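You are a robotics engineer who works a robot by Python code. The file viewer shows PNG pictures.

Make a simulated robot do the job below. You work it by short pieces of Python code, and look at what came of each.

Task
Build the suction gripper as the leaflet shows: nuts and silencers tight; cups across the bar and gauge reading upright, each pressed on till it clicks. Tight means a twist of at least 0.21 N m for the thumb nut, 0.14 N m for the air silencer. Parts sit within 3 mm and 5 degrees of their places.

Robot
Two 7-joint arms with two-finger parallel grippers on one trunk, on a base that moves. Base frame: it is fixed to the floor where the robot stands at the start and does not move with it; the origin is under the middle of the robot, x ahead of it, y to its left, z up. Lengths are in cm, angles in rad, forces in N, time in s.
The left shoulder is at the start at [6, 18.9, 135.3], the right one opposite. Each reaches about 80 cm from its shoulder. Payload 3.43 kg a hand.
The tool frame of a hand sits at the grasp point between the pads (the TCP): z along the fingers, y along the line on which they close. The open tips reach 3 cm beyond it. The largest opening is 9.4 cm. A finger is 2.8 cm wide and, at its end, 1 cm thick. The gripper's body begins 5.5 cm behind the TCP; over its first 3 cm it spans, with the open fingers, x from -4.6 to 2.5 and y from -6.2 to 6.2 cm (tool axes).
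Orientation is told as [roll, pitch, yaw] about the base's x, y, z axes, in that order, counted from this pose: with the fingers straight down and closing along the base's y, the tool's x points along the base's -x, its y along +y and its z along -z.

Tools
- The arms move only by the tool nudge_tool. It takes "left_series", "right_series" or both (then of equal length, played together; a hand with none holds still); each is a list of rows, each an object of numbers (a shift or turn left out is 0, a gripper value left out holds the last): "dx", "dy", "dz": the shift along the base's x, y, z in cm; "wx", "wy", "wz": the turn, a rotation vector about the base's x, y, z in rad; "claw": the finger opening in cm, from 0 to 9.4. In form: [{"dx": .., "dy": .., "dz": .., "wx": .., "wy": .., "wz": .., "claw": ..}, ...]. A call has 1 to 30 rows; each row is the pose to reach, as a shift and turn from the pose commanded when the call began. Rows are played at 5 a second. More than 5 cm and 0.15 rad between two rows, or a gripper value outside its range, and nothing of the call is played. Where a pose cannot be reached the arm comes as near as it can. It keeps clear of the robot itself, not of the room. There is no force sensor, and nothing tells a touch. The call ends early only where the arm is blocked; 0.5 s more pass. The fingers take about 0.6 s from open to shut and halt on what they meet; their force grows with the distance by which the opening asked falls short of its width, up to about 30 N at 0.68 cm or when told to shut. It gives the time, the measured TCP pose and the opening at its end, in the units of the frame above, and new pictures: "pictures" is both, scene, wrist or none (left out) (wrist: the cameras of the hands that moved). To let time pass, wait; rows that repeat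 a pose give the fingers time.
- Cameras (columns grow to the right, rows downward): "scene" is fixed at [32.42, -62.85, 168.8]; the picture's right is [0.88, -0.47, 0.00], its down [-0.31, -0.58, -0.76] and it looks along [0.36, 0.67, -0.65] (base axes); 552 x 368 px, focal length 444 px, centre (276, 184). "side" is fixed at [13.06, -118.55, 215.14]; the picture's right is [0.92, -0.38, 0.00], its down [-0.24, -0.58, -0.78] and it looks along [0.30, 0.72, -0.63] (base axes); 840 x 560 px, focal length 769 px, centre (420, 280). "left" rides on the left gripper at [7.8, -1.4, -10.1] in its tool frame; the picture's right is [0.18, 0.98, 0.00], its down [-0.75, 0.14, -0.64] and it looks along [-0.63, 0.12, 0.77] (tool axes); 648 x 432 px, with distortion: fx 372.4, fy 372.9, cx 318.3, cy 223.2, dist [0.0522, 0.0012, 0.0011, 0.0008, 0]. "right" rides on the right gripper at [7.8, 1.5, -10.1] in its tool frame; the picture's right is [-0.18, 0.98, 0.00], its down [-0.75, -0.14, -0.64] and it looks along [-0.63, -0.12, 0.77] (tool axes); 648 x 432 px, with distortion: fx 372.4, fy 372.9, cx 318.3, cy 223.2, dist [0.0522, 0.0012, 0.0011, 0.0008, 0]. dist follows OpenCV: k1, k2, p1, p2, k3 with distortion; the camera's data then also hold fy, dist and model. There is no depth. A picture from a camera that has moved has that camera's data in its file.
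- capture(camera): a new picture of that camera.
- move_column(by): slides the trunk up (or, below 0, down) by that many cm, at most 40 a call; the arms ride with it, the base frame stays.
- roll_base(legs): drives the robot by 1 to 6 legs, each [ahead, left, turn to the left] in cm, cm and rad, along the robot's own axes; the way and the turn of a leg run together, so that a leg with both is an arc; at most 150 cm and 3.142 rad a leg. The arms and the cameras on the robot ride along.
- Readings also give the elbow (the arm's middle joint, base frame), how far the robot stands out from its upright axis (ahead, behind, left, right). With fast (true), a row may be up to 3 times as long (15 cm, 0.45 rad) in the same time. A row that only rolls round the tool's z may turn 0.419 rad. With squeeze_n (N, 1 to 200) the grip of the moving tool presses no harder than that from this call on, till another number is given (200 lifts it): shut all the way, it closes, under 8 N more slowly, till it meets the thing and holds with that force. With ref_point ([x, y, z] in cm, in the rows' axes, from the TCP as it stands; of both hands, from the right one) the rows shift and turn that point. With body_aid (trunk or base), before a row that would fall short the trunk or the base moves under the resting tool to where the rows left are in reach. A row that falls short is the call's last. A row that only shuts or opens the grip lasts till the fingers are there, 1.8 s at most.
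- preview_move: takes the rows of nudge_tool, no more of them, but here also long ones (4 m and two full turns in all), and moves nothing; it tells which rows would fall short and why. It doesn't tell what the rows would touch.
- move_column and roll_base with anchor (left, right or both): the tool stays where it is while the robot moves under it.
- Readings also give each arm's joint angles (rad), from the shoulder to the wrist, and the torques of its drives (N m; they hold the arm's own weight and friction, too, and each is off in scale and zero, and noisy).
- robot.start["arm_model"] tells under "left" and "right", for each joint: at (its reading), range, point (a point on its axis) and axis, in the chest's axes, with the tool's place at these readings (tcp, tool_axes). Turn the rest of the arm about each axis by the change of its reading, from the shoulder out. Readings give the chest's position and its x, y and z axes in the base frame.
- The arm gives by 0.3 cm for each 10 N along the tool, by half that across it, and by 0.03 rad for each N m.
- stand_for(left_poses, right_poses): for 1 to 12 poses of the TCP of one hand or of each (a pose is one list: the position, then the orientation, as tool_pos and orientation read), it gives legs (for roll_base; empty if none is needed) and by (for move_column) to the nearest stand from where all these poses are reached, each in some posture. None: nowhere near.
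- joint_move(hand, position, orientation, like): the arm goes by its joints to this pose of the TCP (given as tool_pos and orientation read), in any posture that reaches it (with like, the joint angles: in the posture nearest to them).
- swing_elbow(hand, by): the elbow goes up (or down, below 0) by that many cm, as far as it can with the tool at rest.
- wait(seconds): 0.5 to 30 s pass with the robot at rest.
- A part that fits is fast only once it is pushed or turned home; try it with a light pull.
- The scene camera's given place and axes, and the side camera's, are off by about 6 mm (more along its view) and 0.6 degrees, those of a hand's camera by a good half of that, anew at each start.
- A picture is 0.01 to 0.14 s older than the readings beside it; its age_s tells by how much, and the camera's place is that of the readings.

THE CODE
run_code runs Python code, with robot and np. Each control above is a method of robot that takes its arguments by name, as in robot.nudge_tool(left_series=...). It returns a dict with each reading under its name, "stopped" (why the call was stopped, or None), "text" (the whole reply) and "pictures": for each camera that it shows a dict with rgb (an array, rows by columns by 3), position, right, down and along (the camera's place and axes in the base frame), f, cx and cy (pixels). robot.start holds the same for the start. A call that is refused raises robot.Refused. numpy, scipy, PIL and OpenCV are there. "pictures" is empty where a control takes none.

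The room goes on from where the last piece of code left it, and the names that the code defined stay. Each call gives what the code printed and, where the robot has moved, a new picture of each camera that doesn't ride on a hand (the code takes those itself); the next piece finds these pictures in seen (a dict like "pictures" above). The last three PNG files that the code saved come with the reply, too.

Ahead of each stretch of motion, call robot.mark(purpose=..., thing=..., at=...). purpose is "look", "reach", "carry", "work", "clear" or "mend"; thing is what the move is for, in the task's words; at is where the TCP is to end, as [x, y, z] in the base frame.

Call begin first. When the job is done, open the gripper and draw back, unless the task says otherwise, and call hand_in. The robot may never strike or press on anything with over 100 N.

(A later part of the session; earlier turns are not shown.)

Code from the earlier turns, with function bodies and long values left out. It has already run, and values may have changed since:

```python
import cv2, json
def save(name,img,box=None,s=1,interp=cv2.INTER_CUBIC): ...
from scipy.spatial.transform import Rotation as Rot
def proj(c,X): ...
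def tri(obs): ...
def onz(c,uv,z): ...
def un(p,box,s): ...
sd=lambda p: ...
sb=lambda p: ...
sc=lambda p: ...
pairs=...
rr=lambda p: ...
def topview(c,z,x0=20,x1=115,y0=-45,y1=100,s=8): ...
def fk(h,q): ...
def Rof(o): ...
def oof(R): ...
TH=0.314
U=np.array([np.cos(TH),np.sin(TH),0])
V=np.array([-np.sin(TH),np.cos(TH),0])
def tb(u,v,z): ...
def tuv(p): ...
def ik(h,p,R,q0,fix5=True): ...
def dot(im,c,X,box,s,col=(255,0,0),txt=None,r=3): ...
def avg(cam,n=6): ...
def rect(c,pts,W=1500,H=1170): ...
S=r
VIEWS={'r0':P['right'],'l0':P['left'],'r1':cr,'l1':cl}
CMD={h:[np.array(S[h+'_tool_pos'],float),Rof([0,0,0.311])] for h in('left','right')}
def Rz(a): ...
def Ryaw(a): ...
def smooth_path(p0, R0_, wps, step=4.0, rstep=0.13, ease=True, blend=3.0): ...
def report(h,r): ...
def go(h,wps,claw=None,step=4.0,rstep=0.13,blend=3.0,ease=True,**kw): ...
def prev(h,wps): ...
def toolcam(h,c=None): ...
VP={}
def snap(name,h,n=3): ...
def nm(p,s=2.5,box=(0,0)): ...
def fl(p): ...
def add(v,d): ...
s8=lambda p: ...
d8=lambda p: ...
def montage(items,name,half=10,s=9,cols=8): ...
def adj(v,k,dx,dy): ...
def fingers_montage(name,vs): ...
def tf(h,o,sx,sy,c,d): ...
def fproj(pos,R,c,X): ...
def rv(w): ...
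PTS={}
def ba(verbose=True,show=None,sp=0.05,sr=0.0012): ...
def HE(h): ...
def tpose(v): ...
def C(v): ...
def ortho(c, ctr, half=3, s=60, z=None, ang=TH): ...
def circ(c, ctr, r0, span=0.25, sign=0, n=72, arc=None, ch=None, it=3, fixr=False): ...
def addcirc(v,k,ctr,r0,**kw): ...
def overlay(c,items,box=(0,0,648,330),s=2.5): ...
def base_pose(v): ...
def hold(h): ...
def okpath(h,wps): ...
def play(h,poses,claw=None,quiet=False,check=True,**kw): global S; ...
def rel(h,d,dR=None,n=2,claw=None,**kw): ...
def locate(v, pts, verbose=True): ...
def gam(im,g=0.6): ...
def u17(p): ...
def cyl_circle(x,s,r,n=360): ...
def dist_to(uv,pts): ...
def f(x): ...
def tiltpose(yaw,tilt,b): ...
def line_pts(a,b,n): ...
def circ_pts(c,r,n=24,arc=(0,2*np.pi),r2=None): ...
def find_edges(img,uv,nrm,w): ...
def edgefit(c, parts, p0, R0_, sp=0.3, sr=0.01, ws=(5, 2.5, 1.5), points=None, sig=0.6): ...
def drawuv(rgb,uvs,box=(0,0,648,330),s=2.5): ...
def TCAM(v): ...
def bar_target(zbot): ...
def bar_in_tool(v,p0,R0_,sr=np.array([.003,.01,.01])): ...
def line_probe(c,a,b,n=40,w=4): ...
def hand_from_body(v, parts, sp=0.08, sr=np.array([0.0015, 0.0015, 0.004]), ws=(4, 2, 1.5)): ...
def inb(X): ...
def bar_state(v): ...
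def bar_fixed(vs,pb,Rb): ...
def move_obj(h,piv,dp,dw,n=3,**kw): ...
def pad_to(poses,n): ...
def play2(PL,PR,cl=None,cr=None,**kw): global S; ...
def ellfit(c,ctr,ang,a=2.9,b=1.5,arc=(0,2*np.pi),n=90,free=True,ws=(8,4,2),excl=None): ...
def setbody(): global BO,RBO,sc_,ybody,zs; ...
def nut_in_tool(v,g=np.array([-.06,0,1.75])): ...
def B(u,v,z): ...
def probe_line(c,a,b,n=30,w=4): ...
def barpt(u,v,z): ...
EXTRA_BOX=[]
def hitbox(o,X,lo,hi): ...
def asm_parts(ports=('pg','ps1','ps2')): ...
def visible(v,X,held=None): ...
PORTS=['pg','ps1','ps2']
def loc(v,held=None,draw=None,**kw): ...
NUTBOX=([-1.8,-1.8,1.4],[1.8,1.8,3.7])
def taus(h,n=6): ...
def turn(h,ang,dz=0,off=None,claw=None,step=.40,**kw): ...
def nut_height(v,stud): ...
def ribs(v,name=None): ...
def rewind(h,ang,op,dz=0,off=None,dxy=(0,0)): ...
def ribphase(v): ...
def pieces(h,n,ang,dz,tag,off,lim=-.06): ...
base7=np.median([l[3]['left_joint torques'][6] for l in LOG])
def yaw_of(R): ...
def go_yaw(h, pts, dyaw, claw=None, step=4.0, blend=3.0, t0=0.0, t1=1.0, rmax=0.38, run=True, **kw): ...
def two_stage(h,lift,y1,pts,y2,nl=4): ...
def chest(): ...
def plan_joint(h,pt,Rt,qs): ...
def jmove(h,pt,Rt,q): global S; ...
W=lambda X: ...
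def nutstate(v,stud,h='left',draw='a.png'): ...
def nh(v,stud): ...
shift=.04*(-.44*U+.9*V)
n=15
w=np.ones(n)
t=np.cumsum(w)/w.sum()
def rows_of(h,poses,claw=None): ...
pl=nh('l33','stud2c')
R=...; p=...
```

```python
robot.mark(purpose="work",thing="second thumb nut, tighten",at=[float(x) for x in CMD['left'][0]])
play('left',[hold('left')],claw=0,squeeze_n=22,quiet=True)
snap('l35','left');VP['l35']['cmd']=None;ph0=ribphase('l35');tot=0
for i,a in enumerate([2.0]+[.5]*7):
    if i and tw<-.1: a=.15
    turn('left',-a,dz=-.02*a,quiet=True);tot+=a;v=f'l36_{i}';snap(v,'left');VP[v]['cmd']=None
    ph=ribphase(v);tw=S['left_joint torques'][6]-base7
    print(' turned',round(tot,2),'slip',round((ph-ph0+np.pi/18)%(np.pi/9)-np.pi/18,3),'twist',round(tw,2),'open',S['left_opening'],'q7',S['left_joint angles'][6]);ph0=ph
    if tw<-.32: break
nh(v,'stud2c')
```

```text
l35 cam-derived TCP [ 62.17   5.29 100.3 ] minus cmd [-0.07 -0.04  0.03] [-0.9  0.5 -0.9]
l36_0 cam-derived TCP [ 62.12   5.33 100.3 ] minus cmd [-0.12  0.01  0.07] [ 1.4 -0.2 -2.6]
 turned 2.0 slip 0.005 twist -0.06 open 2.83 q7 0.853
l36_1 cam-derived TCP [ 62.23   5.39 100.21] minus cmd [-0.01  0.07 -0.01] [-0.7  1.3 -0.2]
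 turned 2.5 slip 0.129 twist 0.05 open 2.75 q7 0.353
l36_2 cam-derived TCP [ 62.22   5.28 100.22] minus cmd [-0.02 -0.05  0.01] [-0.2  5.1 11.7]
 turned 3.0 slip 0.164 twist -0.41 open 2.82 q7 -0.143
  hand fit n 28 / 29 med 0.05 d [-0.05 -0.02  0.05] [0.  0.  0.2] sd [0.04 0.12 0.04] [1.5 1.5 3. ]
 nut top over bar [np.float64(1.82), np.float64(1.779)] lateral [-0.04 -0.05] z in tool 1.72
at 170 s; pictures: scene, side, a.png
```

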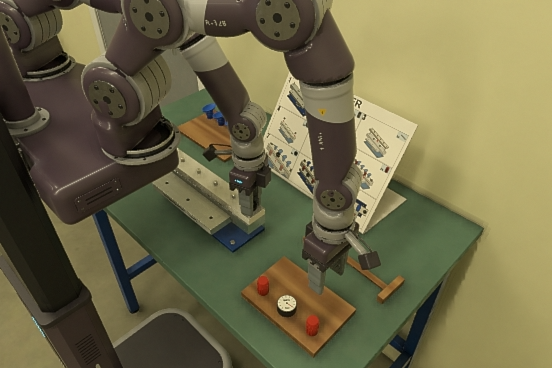

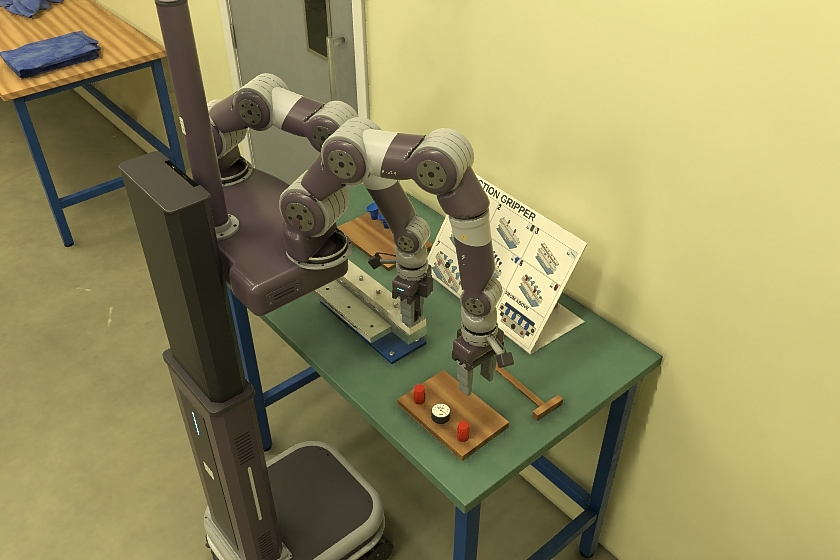

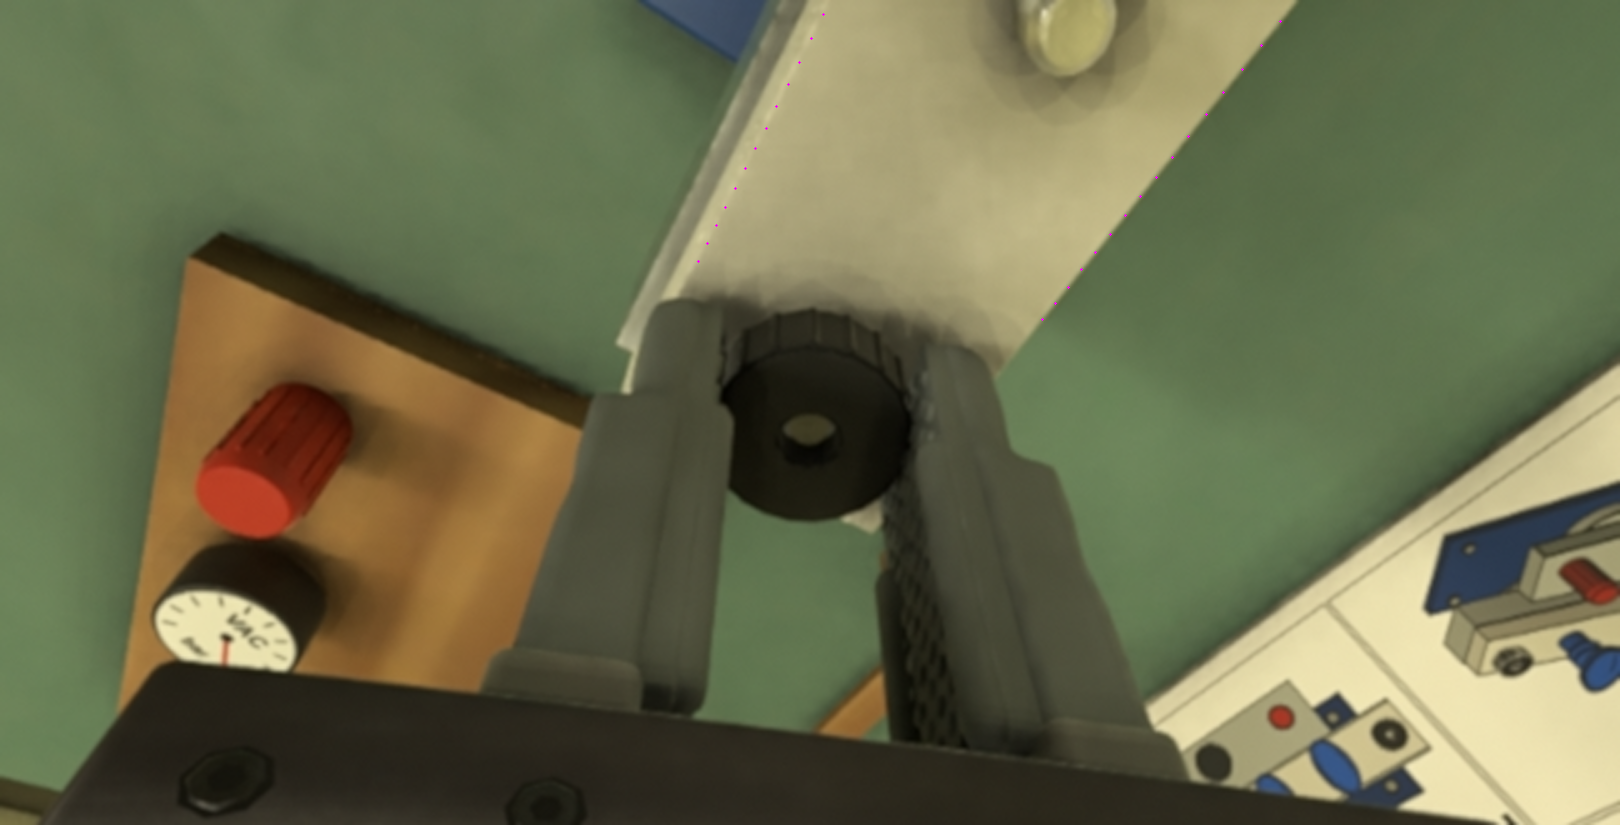

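```python
print('leafBL',tuv(tri([(C('r20'),nm((136,551))),(C('r28'),nm((192,497))),(C('l24'),nm((1564,451)))])[0]),'leafTL',tuv(tri([(C('side'),pairs['leafTL'][0]),(C('scene0'),pairs['leafTL'][1])])[0]))
for z in(108,112,116): print(tuv(onz(C('scene0'),pairs['leafTL'][1],z)))
c=dict(C('r18'));c['rgb']=gam(c['rgb'],.8)
CUP={}
for k,v,vv,arc in(('cup1','l2',35.7,(-.9,2.6)),('cup2','l3',29.7,(.2,4.4)),('cup2','l25',29.7,(-.4,4.4)),('cup3','l25',23.7,(.9,3.9))):
    x,uv,e=ellfit(C(v),tb(47.2,vv,90.25),TH,2.85,1.65,arc=arc,ws=(14,6,3,2));print(k,v,tuv(np.array([x[0],x[1],0]))[:2],'ang',round(x[2]-TH,3),x[3:],round(e,2))
n4=PTS['cup4']
im=overlay(c,[(n4-[0,0,d],r,col) for d,r,col in((1.4,1.4,(255,0,255)),(2.3,1.4,(255,0,0)),(3.0,1.1,(0,255,255)),(4.0,1.1,(255,255,0)))],(0,165,90,235),12)
X=circ_pts([0,0,0],2.85,60,r2=1.65)[0]@Rz(TH).T+n4
for q in proj(c,X): cv2.circle(im,(int((q[0]+.5)*12),int((q[1]-165+.5)*12)),1,(255,255,255),-1)
save('a.png',im[::-1,::-1])
```

```text
leafBL [42.8   8.63 85.14] leafTL [ 57.96   8.21 111.06]
[ 62.63  12.33 108.  ]
[ 56.5   6.8 112. ]
[ 50.37   1.27 116.  ]
cup1 l2 [47.41 35.81] ang 0.108 [2.66 1.67] 0.1
cup2 l3 [47.23 29.71] ang -0.115 [2.89 1.75] 0.12
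cup2 l25 [47.26 29.53] ang -0.177 [3.01 1.96] 0.21
cup3 l25 [47.16 23.73] ang 0.067 [2.9  1.73] 0.06
at 170 s; pictures: a.png
```

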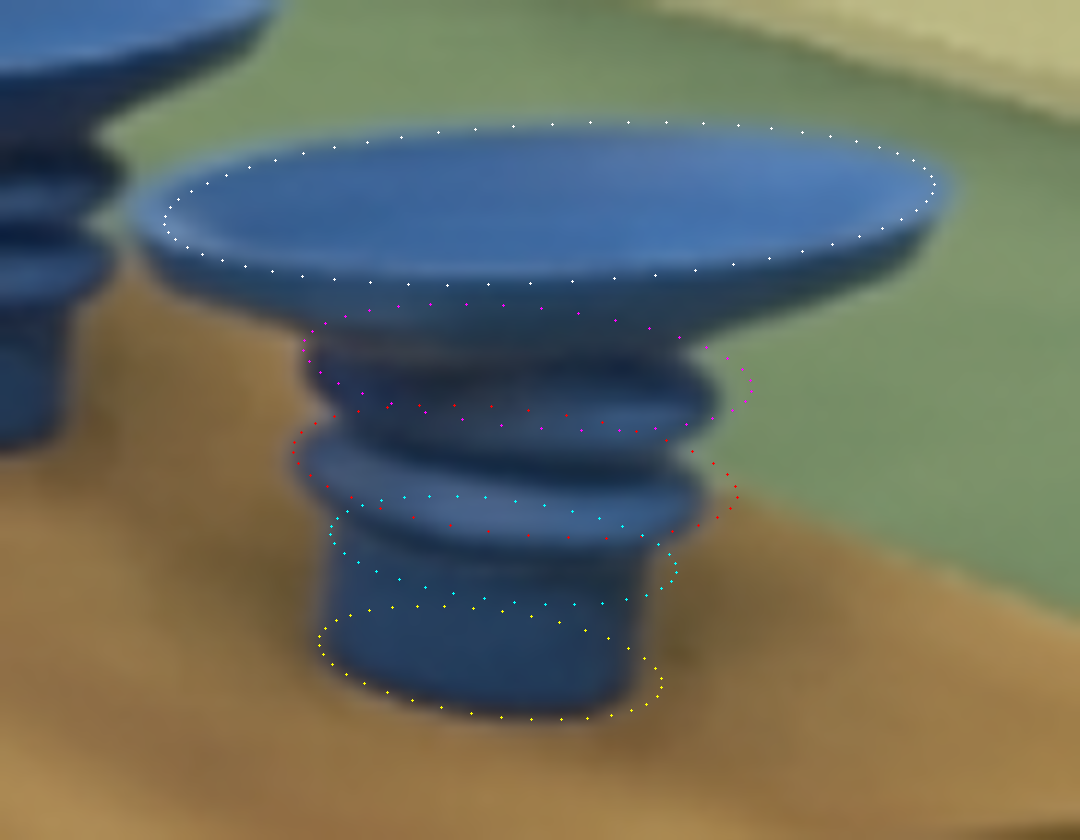

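```python
print({k:(np.round(v[0],2),np.round(oof(v[1]),3)) for k,v in CMD.items()})
print(S['text'])
```

```text
{'left': (array([ 62.24,   5.32, 100.21]), array([ 0.  ,  0.  , -0.94])), 'right': (array([ 65.09, -22.11, 104.  ]), array([0.  , 0.  , 1.89]))}
clock: 170.4
left_tool_pos: [62.26, 5.1, 100.33]
left_orientation: [-0.004, 0.0, -0.925]
left_opening: 2.82
left_joint angles: [-1.1, 0.981, 0.545, 1.079, 0.009, 0.539, -0.143]
left_joint torques: [0.5, -15.31, -7.64, -0.7, -0.56, 0.32, -0.31]
left_elbow: [50.43, 17.55, 142.37]
right_tool_pos: [64.93, -22.29, 103.94]
right_orientation: [-0.003, -0.003, 1.885]
right_opening: 4.97
right_joint angles: [1.114, 0.625, 0.63, 1.705, 0.005, 0.182, -2.693]
right_joint torques: [-0.24, -12.09, -7.17, -1.21, 0.03, -0.06, 0.08]
right_elbow: [59.01, -15.77, 150.3]
left joints allow a turn about the tool's z of: [2.793, -3.142]
trunk travel left (down, up): [-93.4, 5.6]
robot x, y, heading: [29.75, 18.86, 0.316]
stands out: [32.2, 24.3, 27.6, 60.0]
chest position: [29.93, 18.07, 136.14]
chest axes: [[0.9521, 0.3058, -0.0004], [-0.3058, 0.9521, 0.003], [0.0012, -0.0027, 1.0]]
at 170 s; pictures: none, as the robot has not moved
```

```python
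print(PORTS, EXTRA_BOX, NUTBOX)
print({k:np.round(v,2) for k,v in PTS.items()})
a=avg('scene',3);b=avg('side',3)
save('a.png',a['rgb'],None,2);save('b.png',b['rgb'],None,1.5)
```

```text
['pg', 'ps1', 'ps2'] [] ([-1.8, -1.8, 1.4], [1.8, 1.8, 3.7])
{'sil1': array([57.69, -9.84, 90.73]), 'sil2': array([ 62.19, -23.09,  90.73]), 'trR_nr': array([ 59.95, -27.58,  86.79]), 'trR_nl': array([53.39, -7.73, 86.79]), 'trR_fl': array([66.53, -3.22, 86.79]), 'trR_fr': array([ 73.22, -23.1 ,  86.79]), 'tab_nr': array([ 56.18, -37.35,  84.7 ]), 'barh1': array([76.36,  4.39, 88.89]), 'barh2': array([ 84.49, -26.54,  88.89]), 'barR_n': array([ 82.56, -29.09,  88.89]), 'barR_f': array([ 87.43, -27.88,  88.88]), 'barL_f': array([78.27,  6.94, 88.9 ]), 'leafBR': array([88.36, -5.15, 85.39]), 'f1': array([62.85, -8.47, 89.99]), 'f2': array([ 66.52, -18.08,  89.99]), 'bodyR_n': array([60.12,  2.62, 94.99]), 'bodyR_f': array([65.43,  4.31, 94.99]), 'gauge': array([ 59.96, -16.48,  89.43]), 'barL_n': array([73.41,  5.71, 88.88]), 'pk1': array([55.21, 26.92, 94.99]), 'pk2': array([59.32, 14.17, 94.99]), 'ps1': array([48.42, 27.19, 93.75]), 'pg': array([51.18, 18.62, 93.75]), 'ps2': array([53.93, 10.05, 93.75]), 'shR_n': array([52.38,  6.38, 93.76]), 'f1b': array([ 63.33, -12.22,  89.99]), 'stud2top': array([62.16,  5.35, 98.17]), 'stud1top': array([52.38, 35.8 , 98.17]), 'nut2': array([68.21, 48.83, 87.9 ]), 'trL_nr': array([68.65, 38.8 , 86.08]), 'bodyL_f': array([54.44, 38.53, 94.98]), 'shR_f': array([58.22,  8.28, 93.76]), 'nut1': array([68.39, 57.81, 87.9 ]), 'cup1': array([73.47, 62.79, 90.32]), 'cup4': array([78.96, 45.55, 90.32]), 'leafBL': array([77.03, 35.23, 85.57]), 'peg1': array([77.92, -1.36, 90.04]), 'peg2': array([79.62, -7.8 , 90.04]), 'peg3': array([ 81.31, -14.28,  90.04]), 'peg4':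 array([ 83.04, -20.73,  90.03]), 'barL_nb': array([73.41,  5.7 , 87.11]), 'trL_nl': array([60.98, 62.46, 86.08]), 'tab_fl': array([84.22, 87.07, 84.7 ]), 'shL_n': array([45.07, 29.2 , 93.76]), 'stud2c': array([62.13,  5.34, 98.17])}
at 170 s; pictures: a.png, b.png
```

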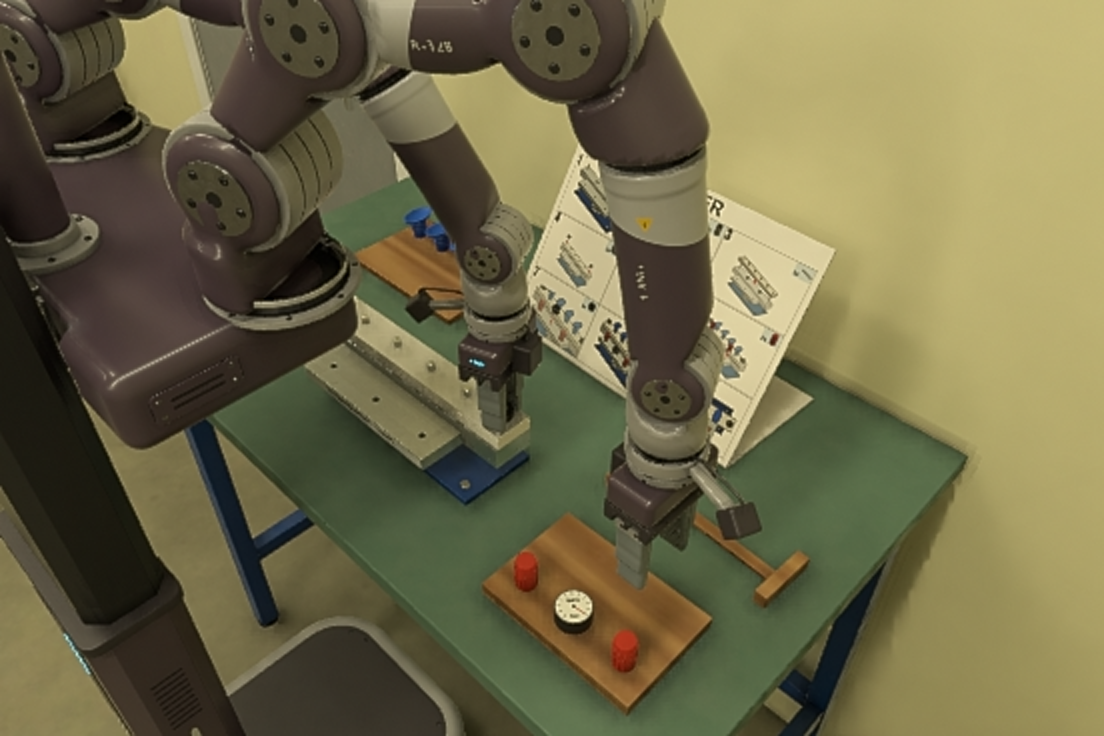

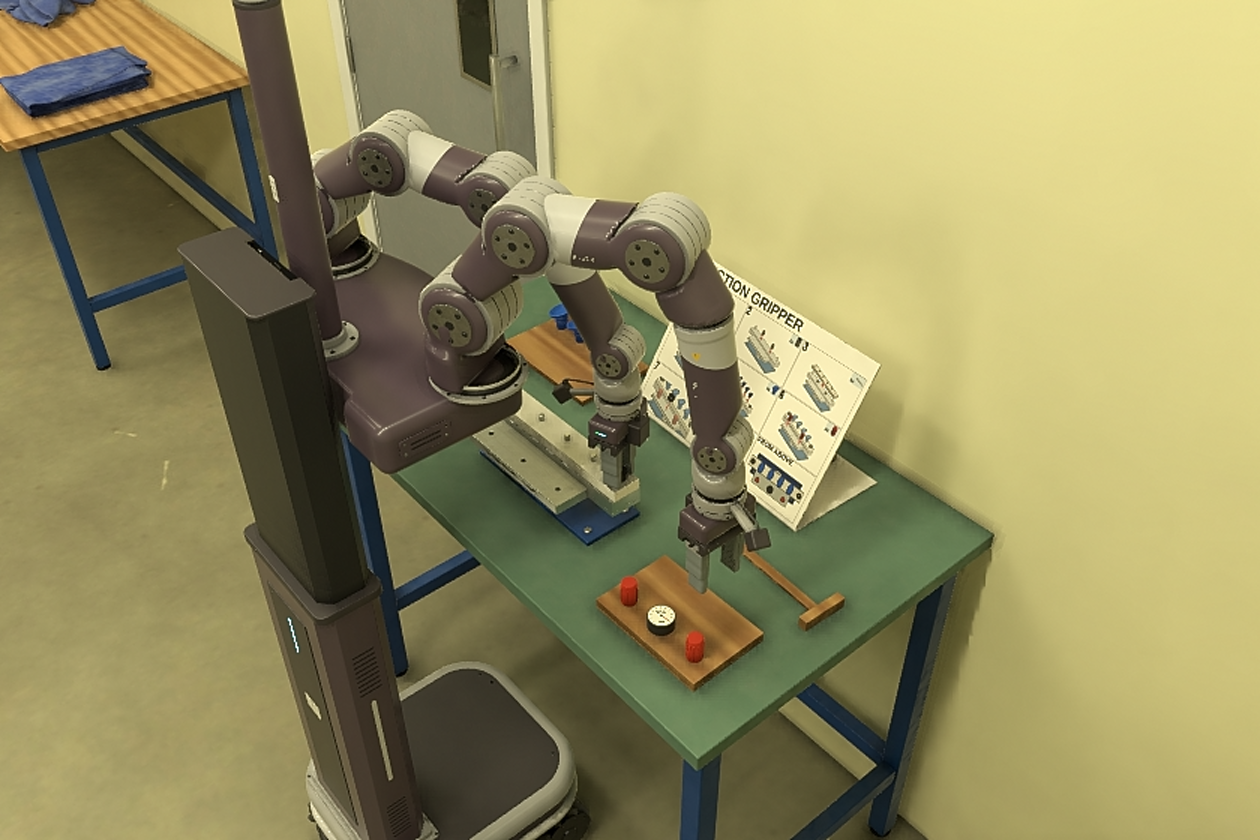

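```python
print(list(VIEWS.keys()))
for k in VIEWS:
    if k in VP and VP[k].get('read') is not None: print(k,np.round(tuv(VP[k]['read'][0]),1),round(yaw_of(VP[k]['read'][1])-TH,2),end=' | ')
```

```text
['r0', 'l0', 'r1', 'l1', 'r2', 'side', 'scene', 'scene0', 'r3', 'side3', 'scene3', 'r4', 'r5', 'r6', 'r7', 'r8', 'r9', 'r10', 'r11', 'r12', 'r13', 'r14', 'r15', 'r16', 'r17', 'scene17', 'side17', 'r18', 'scene18', 'side18', 'r19', 'r20', 'r21', 'r22', 'r23', 'r24', 'r25', 'r26', 'r27', 'r28', 'scene28', 'side28', 'r29', 'scene29', 'side29', 'r30', 'scene30', 'side30', 'r31', 'scene31', 'side31', 'r32', 'scene32', 'side32', 'r33', 'l2', 'r34', 'l3', 'l4', 'l5', 'l6', 'l7', 'l8', 'l9', 'l10', 'l11', 'l12', 'l13', 'l14', 'l15', 'l16', 'l17_0', 'l17_1', 'l17_2', 'l17_3', 'l18', 'l19_0', 'l19_1', 'l19_2', 'l19_3', 'l20s', 'l20_0', 'l21s', 'l21_0', 'l21_1', 'l21_2', 'l22_0', 'l22_1', 'l23', 'l24', 'l25', 'l26', 'l27', 'l28', 'l29', 'l30', 'l31', 'l32', 'l33', 'l34_0a', 'l34_0b', 'l34_1a', 'l34_1b', 'l34_2a', 'l34_2b', 'l35', 'l36_0', 'l36_1', 'l36_2']
r0 [-16.4 -46.  119. ] -0.31 | l0 [ -3.7  38.6 116. ] -0.31 | r1 [ 29.8 -27.9 119.4] -0.0 | l1 [ 16.2  56.7 116. ] -0.0 | r2 [ 15.7 -28.3 103.8] -0.0 | r3 [ 15.  -28.7  95.8] -0.0 | r4 [ 14.5 -32.6  92. ] 0.01 | r5 [ 14.5 -32.6  92.1] 0.01 | r6 [ 16.7 -18.6 105.7] 0.01 | r7 [ 18.5   7.4 102.3] -0.0 | r8 [ 18.8   7.2 100.6] -0.0 | r9 [18.6  7.2 99.7] -0.0 | r10 [18.8  7.1 98.4] -0.0 | r11 [18.7  6.9 98.4] -0.0 | r12 [ 15.5 -39.3  95.1] -0.0 | r13 [ 15.8 -39.   92.2] -0.0 | r14 [ 18.6  -6.1 101.6] -0.01 | r15 [ 18.5  -6.3 100.8] -0.01 | r16 [19.1 -6.3 99. ] -0.0 | r17 [ 18.6  -6.2 101.4] -0.01 | r18 [ 18.5  -1.  100.1] 1.57 | r19 [18.5 -1.1 99. ] 1.57 | r20 [ 18.5   0.5 100.1] 1.57 | r21 [ 18.6   0.3 100.2] 1.57 | r22 [ 18.7  -6.3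 100.6] 1.57 | r23 [18.7 -6.3 99.7] 1.57 | r24 [18.6 -6.3 98.3] 1.57 | r25 [ 31.  -37.  101.7] 1.51 | r26 [ 30.8 -36.7  90.2] 1.51 | r27 [ 31.1 -36.6  94.1] 1.52 | r28 [ 18.5   0.5 102.3] 1.56 | r29 [ 18.6   0.5 101.8] 1.57 | r30 [ 18.8   0.5 101.2] 1.57 | r31 [18.7  0.4 99.2] 1.57 | r32 [18.6  0.5 98.4] 1.57 | r33 [18.7  0.5 98.2] 1.57 | l2 [ 40.9  32.5 101.1] 1.57 | r34 [ 12.8 -42.6 104.1] 1.57 | l3 [40.5 32.4 93. ] 1.57 | l4 [40.8 32.5 89.8] 1.57 | l5 [40.9 32.5 89.6] 1.57 | l6 [ 18.6  16.5 104.4] 2.4 | l7 [ 18.9  16.4 102.2] 2.4 | l8 [ 19.   16.5 101.3] 2.4 | l9 [ 18.8  16.4 101. ] 2.4 | l10 [ 18.8  16.5 100.9] 2.4 | l11 [ 18.8  16.5 100.6] -0.4 | l12 [ 18.9  16.4 100.6] -3.2 | l13 [ 18.7  16.4 100.6] 2.41 | l14 [ 18.7  16.5 100.8] 2.41 | l15 [ 18.7  16.5 100.7] -3.2 | l16 [ 18.8  16.4 100.5] 2.4 | l17_0 [ 18.8  16.4 100.4] 1.0 | l17_1 [ 18.8  16.3 100.4] -0.4 | l17_2 [ 18.8  16.4 100.4] -1.8 | l17_3 [ 18.8  16.4 100.3] -3.2 | l18 [ 18.9  16.4 100.4] 2.4 | l19_0 [ 18.8  16.4 100.3] 1.18 | l19_1 [ 18.7  16.4 100.3] -0.04 | l19_2 [ 18.7  16.4 100.3] -1.26 | l19_3 [ 18.8  16.4 100.3] -2.48 | l20s [ 18.8  16.4 100.3] -2.48 | l20_0 [ 18.8  16.5 100.3] -3.33 | l21s [ 18.8  16.4 100.3] 2.4 | l21_0 [ 18.8  16.5 100.2] 1.26 | l21_1 [ 18.8  16.5 100.2] 0.11 | l21_2 [ 18.6  16.5 100.3] -1.02 | l22_0 [ 18.7  16.4 100.2] -1.16 | l22_1 [ 18.8  16.4 100.2] -1.3 | l23 [ 18.8  16.4 100.2] -1.62 | l24 [ 18.7  16.4 100.2] -1.72 | l25 [38. 24. 94.] 1.75 | l26 [37.8 24.1 89.7] 1.75 | l27 [37.9 24.1 89.6] 1.75 | l28 [ 18.8 -15.6 104.3] 1.75 | l29 [ 18.8 -15.6 102. ] 1.75 | l30 [ 18.8 -15.4 101.3] 1.75 | l31 [ 18.7 -15.4 100.8] 1.75 | l32 [ 18.8 -15.5 100.7] 2.33 | l33 [ 18.6 -15.4 100.6] 1.75 | l34_0a [ 18.6 -15.4 100.6] 1.75 | l34_0b [ 18.6 -15.6 100.5] 2.33 | l34_1a [ 18.6 -15.6 100.5]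 1.75 | l34_1b [ 18.7 -15.5 100.3] 2.33 | l34_2a [ 18.6 -15.6 100.4] 1.75 | l34_2b [ 18.8 -15.6 100.3] 2.33 | l35 [ 18.7 -15.5 100.3] 1.75 | l36_0 [ 18.7 -15.5 100.3] -0.25 | l36_1 [ 18.8 -15.5 100.2] -0.75 | l36_2 [ 18.7 -15.7 100.3] -1.24 |
at 170 s; pictures: none, as the robot has not moved
```

```python
save('a.png',VIEWS['l2']['rgb'],None,2);save('b.png',VIEWS['l25']['rgb'],None,2);save('c.png',VIEWS['r1']['rgb'],None,2)
```

```text
at 170 s; pictures: a.png, b.png, c.png
```

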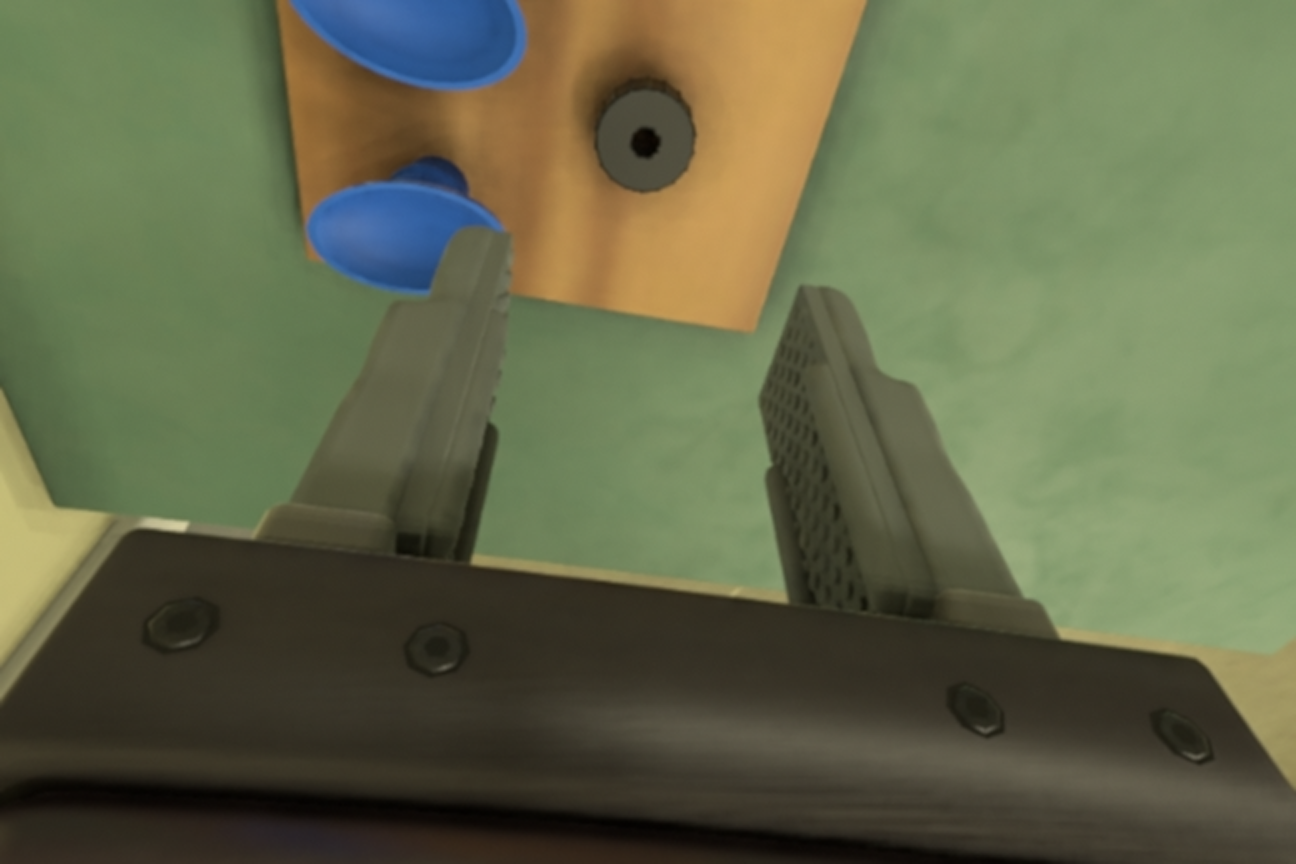

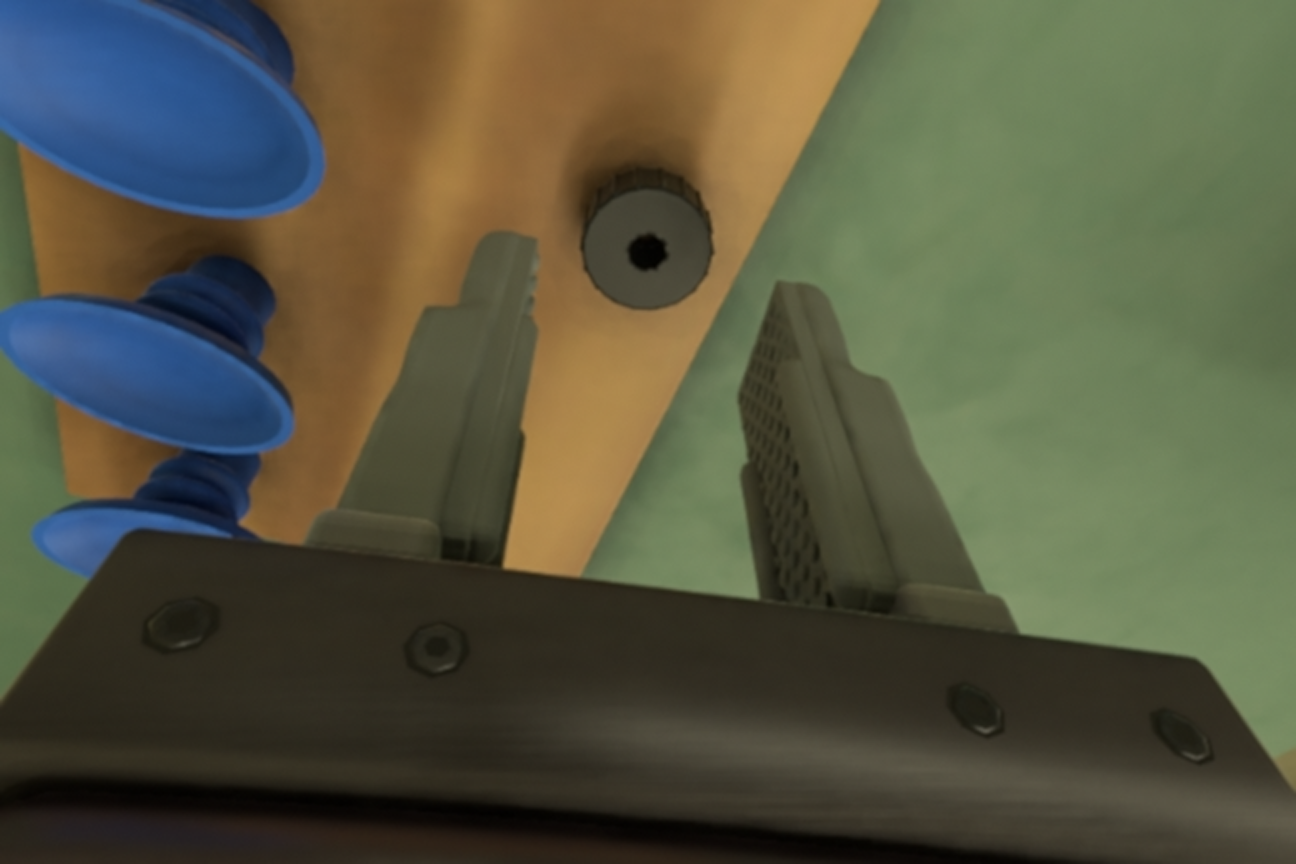

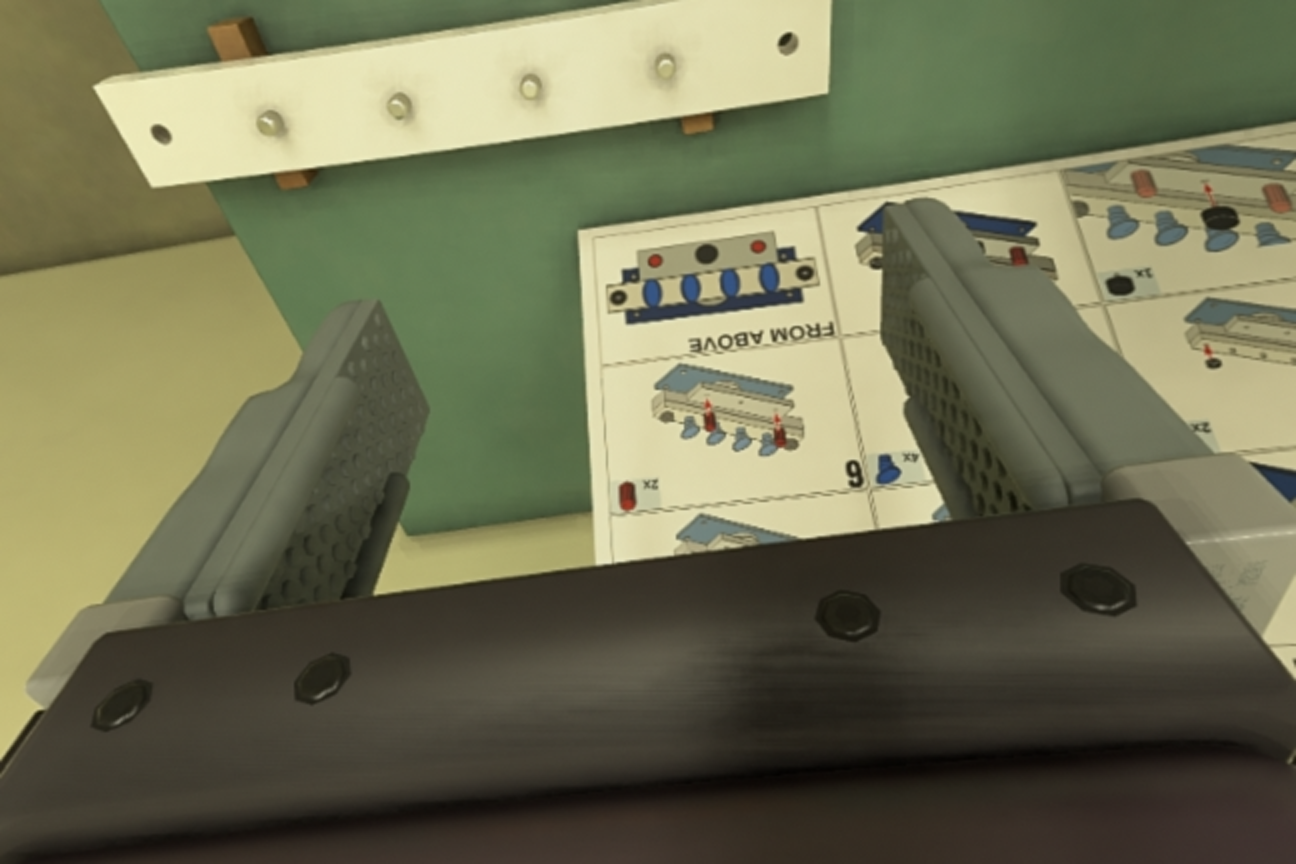

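```python
p,R=hold('left')
robot.mark(purpose='clear',thing='thumb nut',at=[float(x) for x in p+[0,0,2.6]])
play('left',[(p,R),(p+[0,0,.3],R),(p+[0,0,1.4],R),(p+[0,0,2.6],R)],4.3)
EXTRA_BOX[:]=[([-1.7,y-1.7,1.8],[1.7,y+1.7,3.6]) for y in(-16,16)]
tgt=tb(47.1,17.6,95.3)
poses=go_yaw('left',[tb(23,-10,103.6),tb(38,14,102),tb(46,17.6,98),tgt],TH-yaw_of(R),step=4.5,blend=6,t0=.05,t1=.8,run=False)
print(len(poses),okpath('left',poses))
robot.mark(purpose='reach',thing='cup',at=[float(x) for x in tb(47.1,17.6,90.75)])
play('left',poses,4.3)
c=snap('l37','left');save('a.png',c['rgb'],None,2)
```

```text
left t 171.8 pos [ 62.32   5.39 102.79] err [ 0.08  0.07 -0.02] rerr [-1.  4.  2.] open 4.29 stop None
   q [-1.1, 0.901, 0.548, 1.131, 0.009, 0.562, -0.152] tau [0.51, -15.59, -9.59, -2.32, 0.03, -0.06, 0.09]
13 (True, 'every row is in reach')
Traceback (most recent call last):
  File "code102", line 10, in <module>
    play('left',poses,4.3)
    ~~~~^^^^^^^^^^^^^^^^^^
  File "code23", line 8, in play
    r=robot.nudge_tool(**{h+'_series':rows},**kw)
Refused: row 6 steps farther than a row can; nothing moved
at 172 s; pictures: scene, side
```

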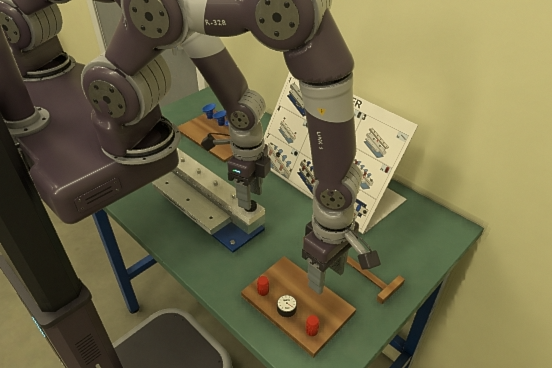

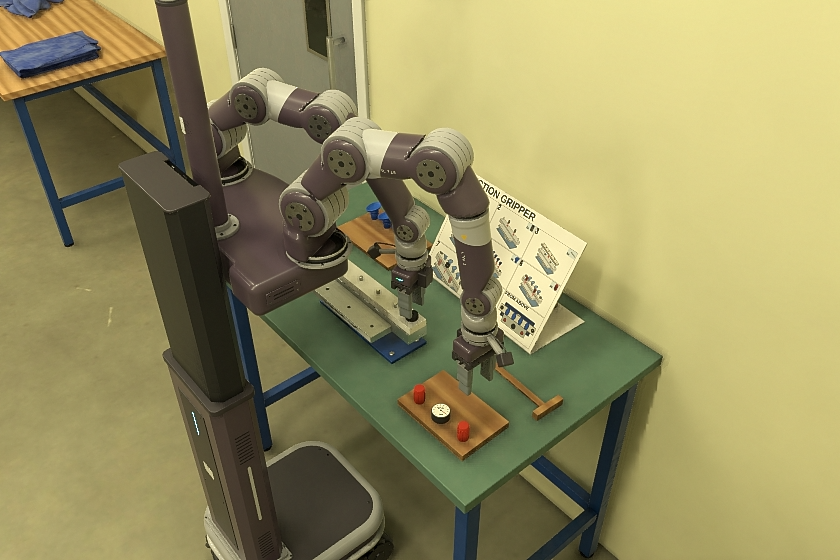

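```python
def steps(h,poses):
    P=[hold(h)]+list(poses)
    return [(round(float(np.linalg.norm(b[0]-a[0])),2),round(float(np.linalg.norm(Rot.from_matrix(b[1]@a[1].T).as_rotvec())),3)) for a,b in zip(P[:-1],P[1:])]
print(steps('left',poses))
mx=[]
```

```text
[(2.1, 0.029), (4.09, 0.101), (4.09, 0.124), (4.1, 0.14), (4.11, 0.15), (4.21, 0.154), (4.11, 0.15), (4.08, 0.141), (3.91, 0.125), (3.9, 0.102), (4.04, 0.033), (2.9, 0.0), (1.41, 0.0)]
at 172 s; pictures: none, as the robot has not moved
```

```python
p,R=hold('left')
poses=go_yaw('left',[tb(23,-10,103.6),tb(38,14,102),tb(46,17.6,98),tgt],TH-yaw_of(R),step=4.5,blend=6,t0=.0,t1=.9,run=False)
print(steps('left',poses))
robot.mark(purpose='reach',thing='cup',at=[float(x) for x in tb(47.1,17.6,90.75)])
play('left',poses,4.3)
c=snap('l37','left');save('a.png',c['rgb'],None,2)
```

```text
[(2.1, 0.074), (4.09, 0.093), (4.09, 0.107), (4.1, 0.118), (4.11, 0.125), (4.21, 0.128), (4.11, 0.127), (4.08, 0.123), (3.91, 0.115), (3.9, 0.103), (4.04, 0.088), (2.9, 0.05), (1.41, 0.0)]
left t 174.8 pos [78.99 45.59 95.18] err [ 0.03  0.   -0.12] rerr [ 1.  3. -2.] open 4.29 stop None
   q [-0.161, 1.286, 0.398, 0.813, -0.002, 0.646, 0.162] tau [0.16, -17.95, -9.24, -2.2, -0.03, -0.12, 0.16]
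l37 cam-derived TCP [79.   45.64 95.15] minus cmd [ 0.03  0.05 -0.15] [ 0.4  4.3 -2.3]
at 175 s; pictures: scene, side, a.png
```

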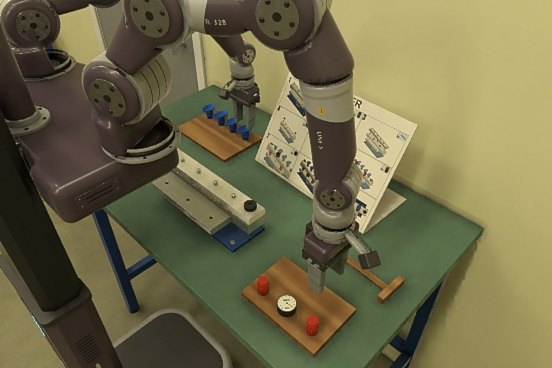

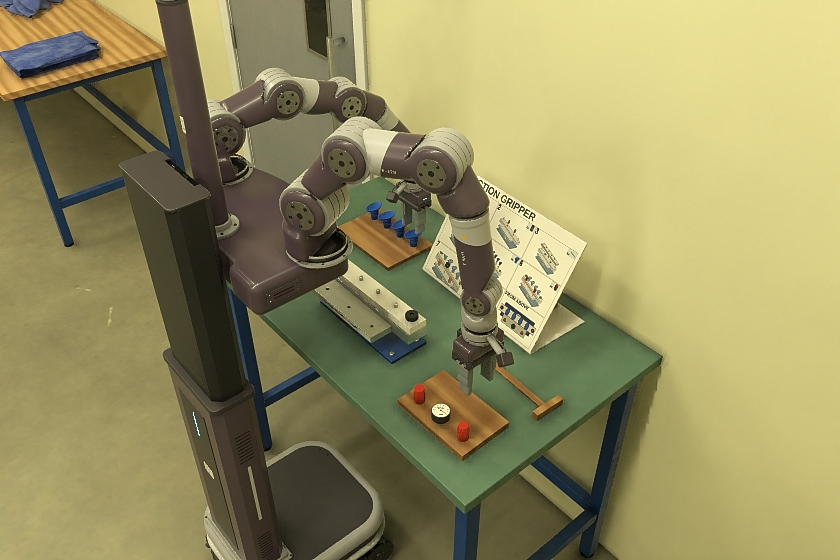

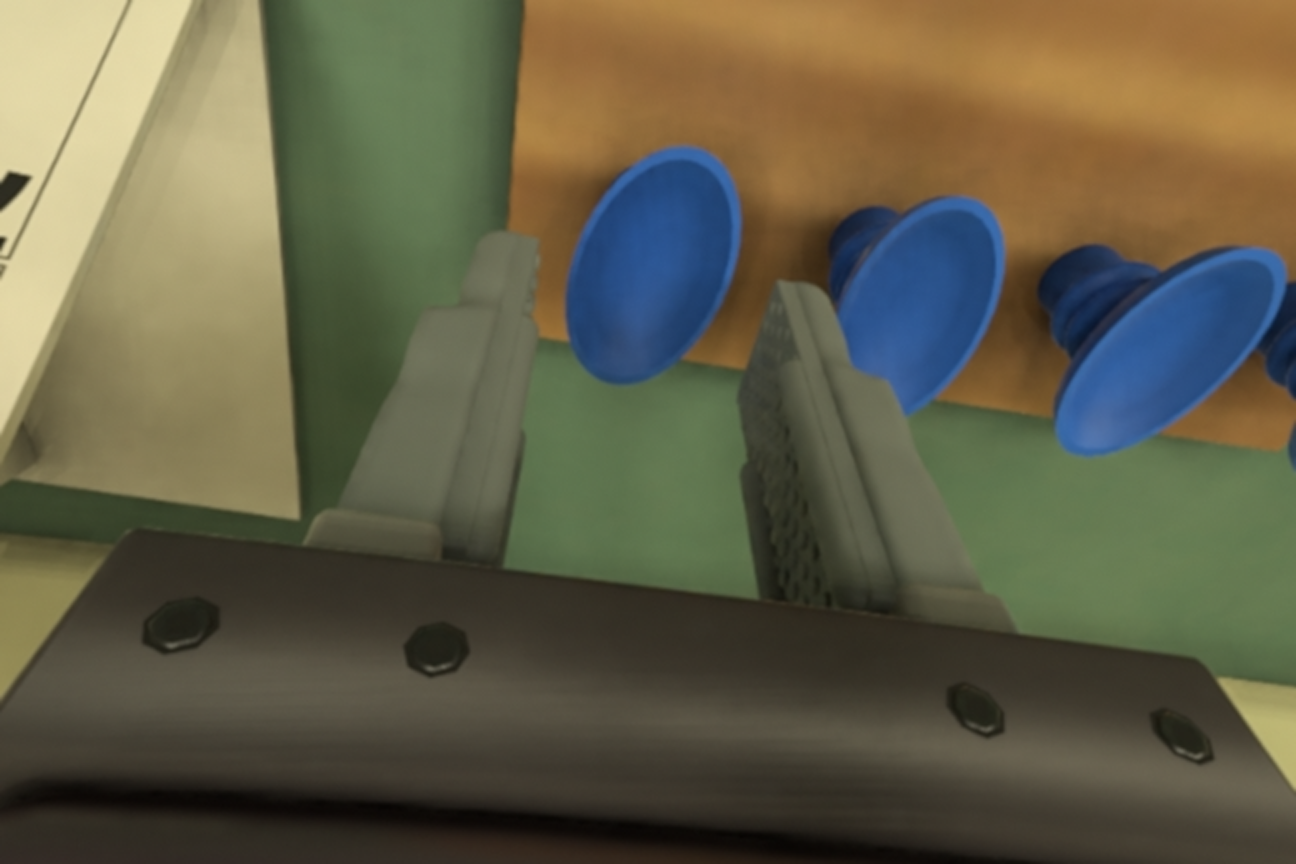

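```python
for z in (90.1,90.25,90.4):
    print('z',z)
    c=C('l37');U_=[]
    for nmn,v0,a0 in(('cup4',17.6,-.15),('cup2',29.7,-.12)):
        x,uv,e=ellfit(c,tb(47.15,v0,z),TH+a0,2.95,1.75,ws=(10,6,4,2));U_.append(uv)
        print(' l37',nmn,np.round(tuv(np.r_[x[:2],z]),3),np.round([x[2]-TH,x[3],x[4],e],3))
    c2=C('l25')
    x,uv2,e=ellfit(c2,tb(47.2,29.7,z),TH-.12,2.95,1.75,ws=(10,6,4,2))
    print(' l25 cup2',np.round(tuv(np.r_[x[:2],z]),3),np.round([x[2]-TH,x[3],x[4],e],3))
save('a.png',drawuv(c['rgb'],U_));save('b.png',drawuv(c2['rgb'],[uv2]))
```

```text
z 90.1
 l37 cup4 [47.24 17.75 90.1 ] [-0.16  2.93  1.73  0.08]
 l37 cup2 [47.27 29.93 90.1 ] [-0.1   2.94  1.78  0.09]
 l25 cup2 [47.17 29.81 90.1 ] [-0.07  2.9   1.89  0.43]
z 90.25
 l37 cup4 [47.17 17.73 90.25] [-0.16  2.9   1.72  0.09]
 l37 cup2 [47.19 29.77 90.25] [-0.1   2.9   1.79  0.19]
 l25 cup2 [47.1  29.67 90.25] [-0.07  2.86  1.87  0.41]
z 90.4
 l37 cup4 [47.09 17.71 90.4 ] [-0.16  2.87  1.7   0.09]
 l37 cup2 [47.12 29.64 90.4 ] [-0.1   2.88  1.76  0.14]
 l25 cup2 [47.03 29.53 90.4 ] [-0.07  2.83  1.85  0.47]
at 175 s; pictures: a.png, b.png
```

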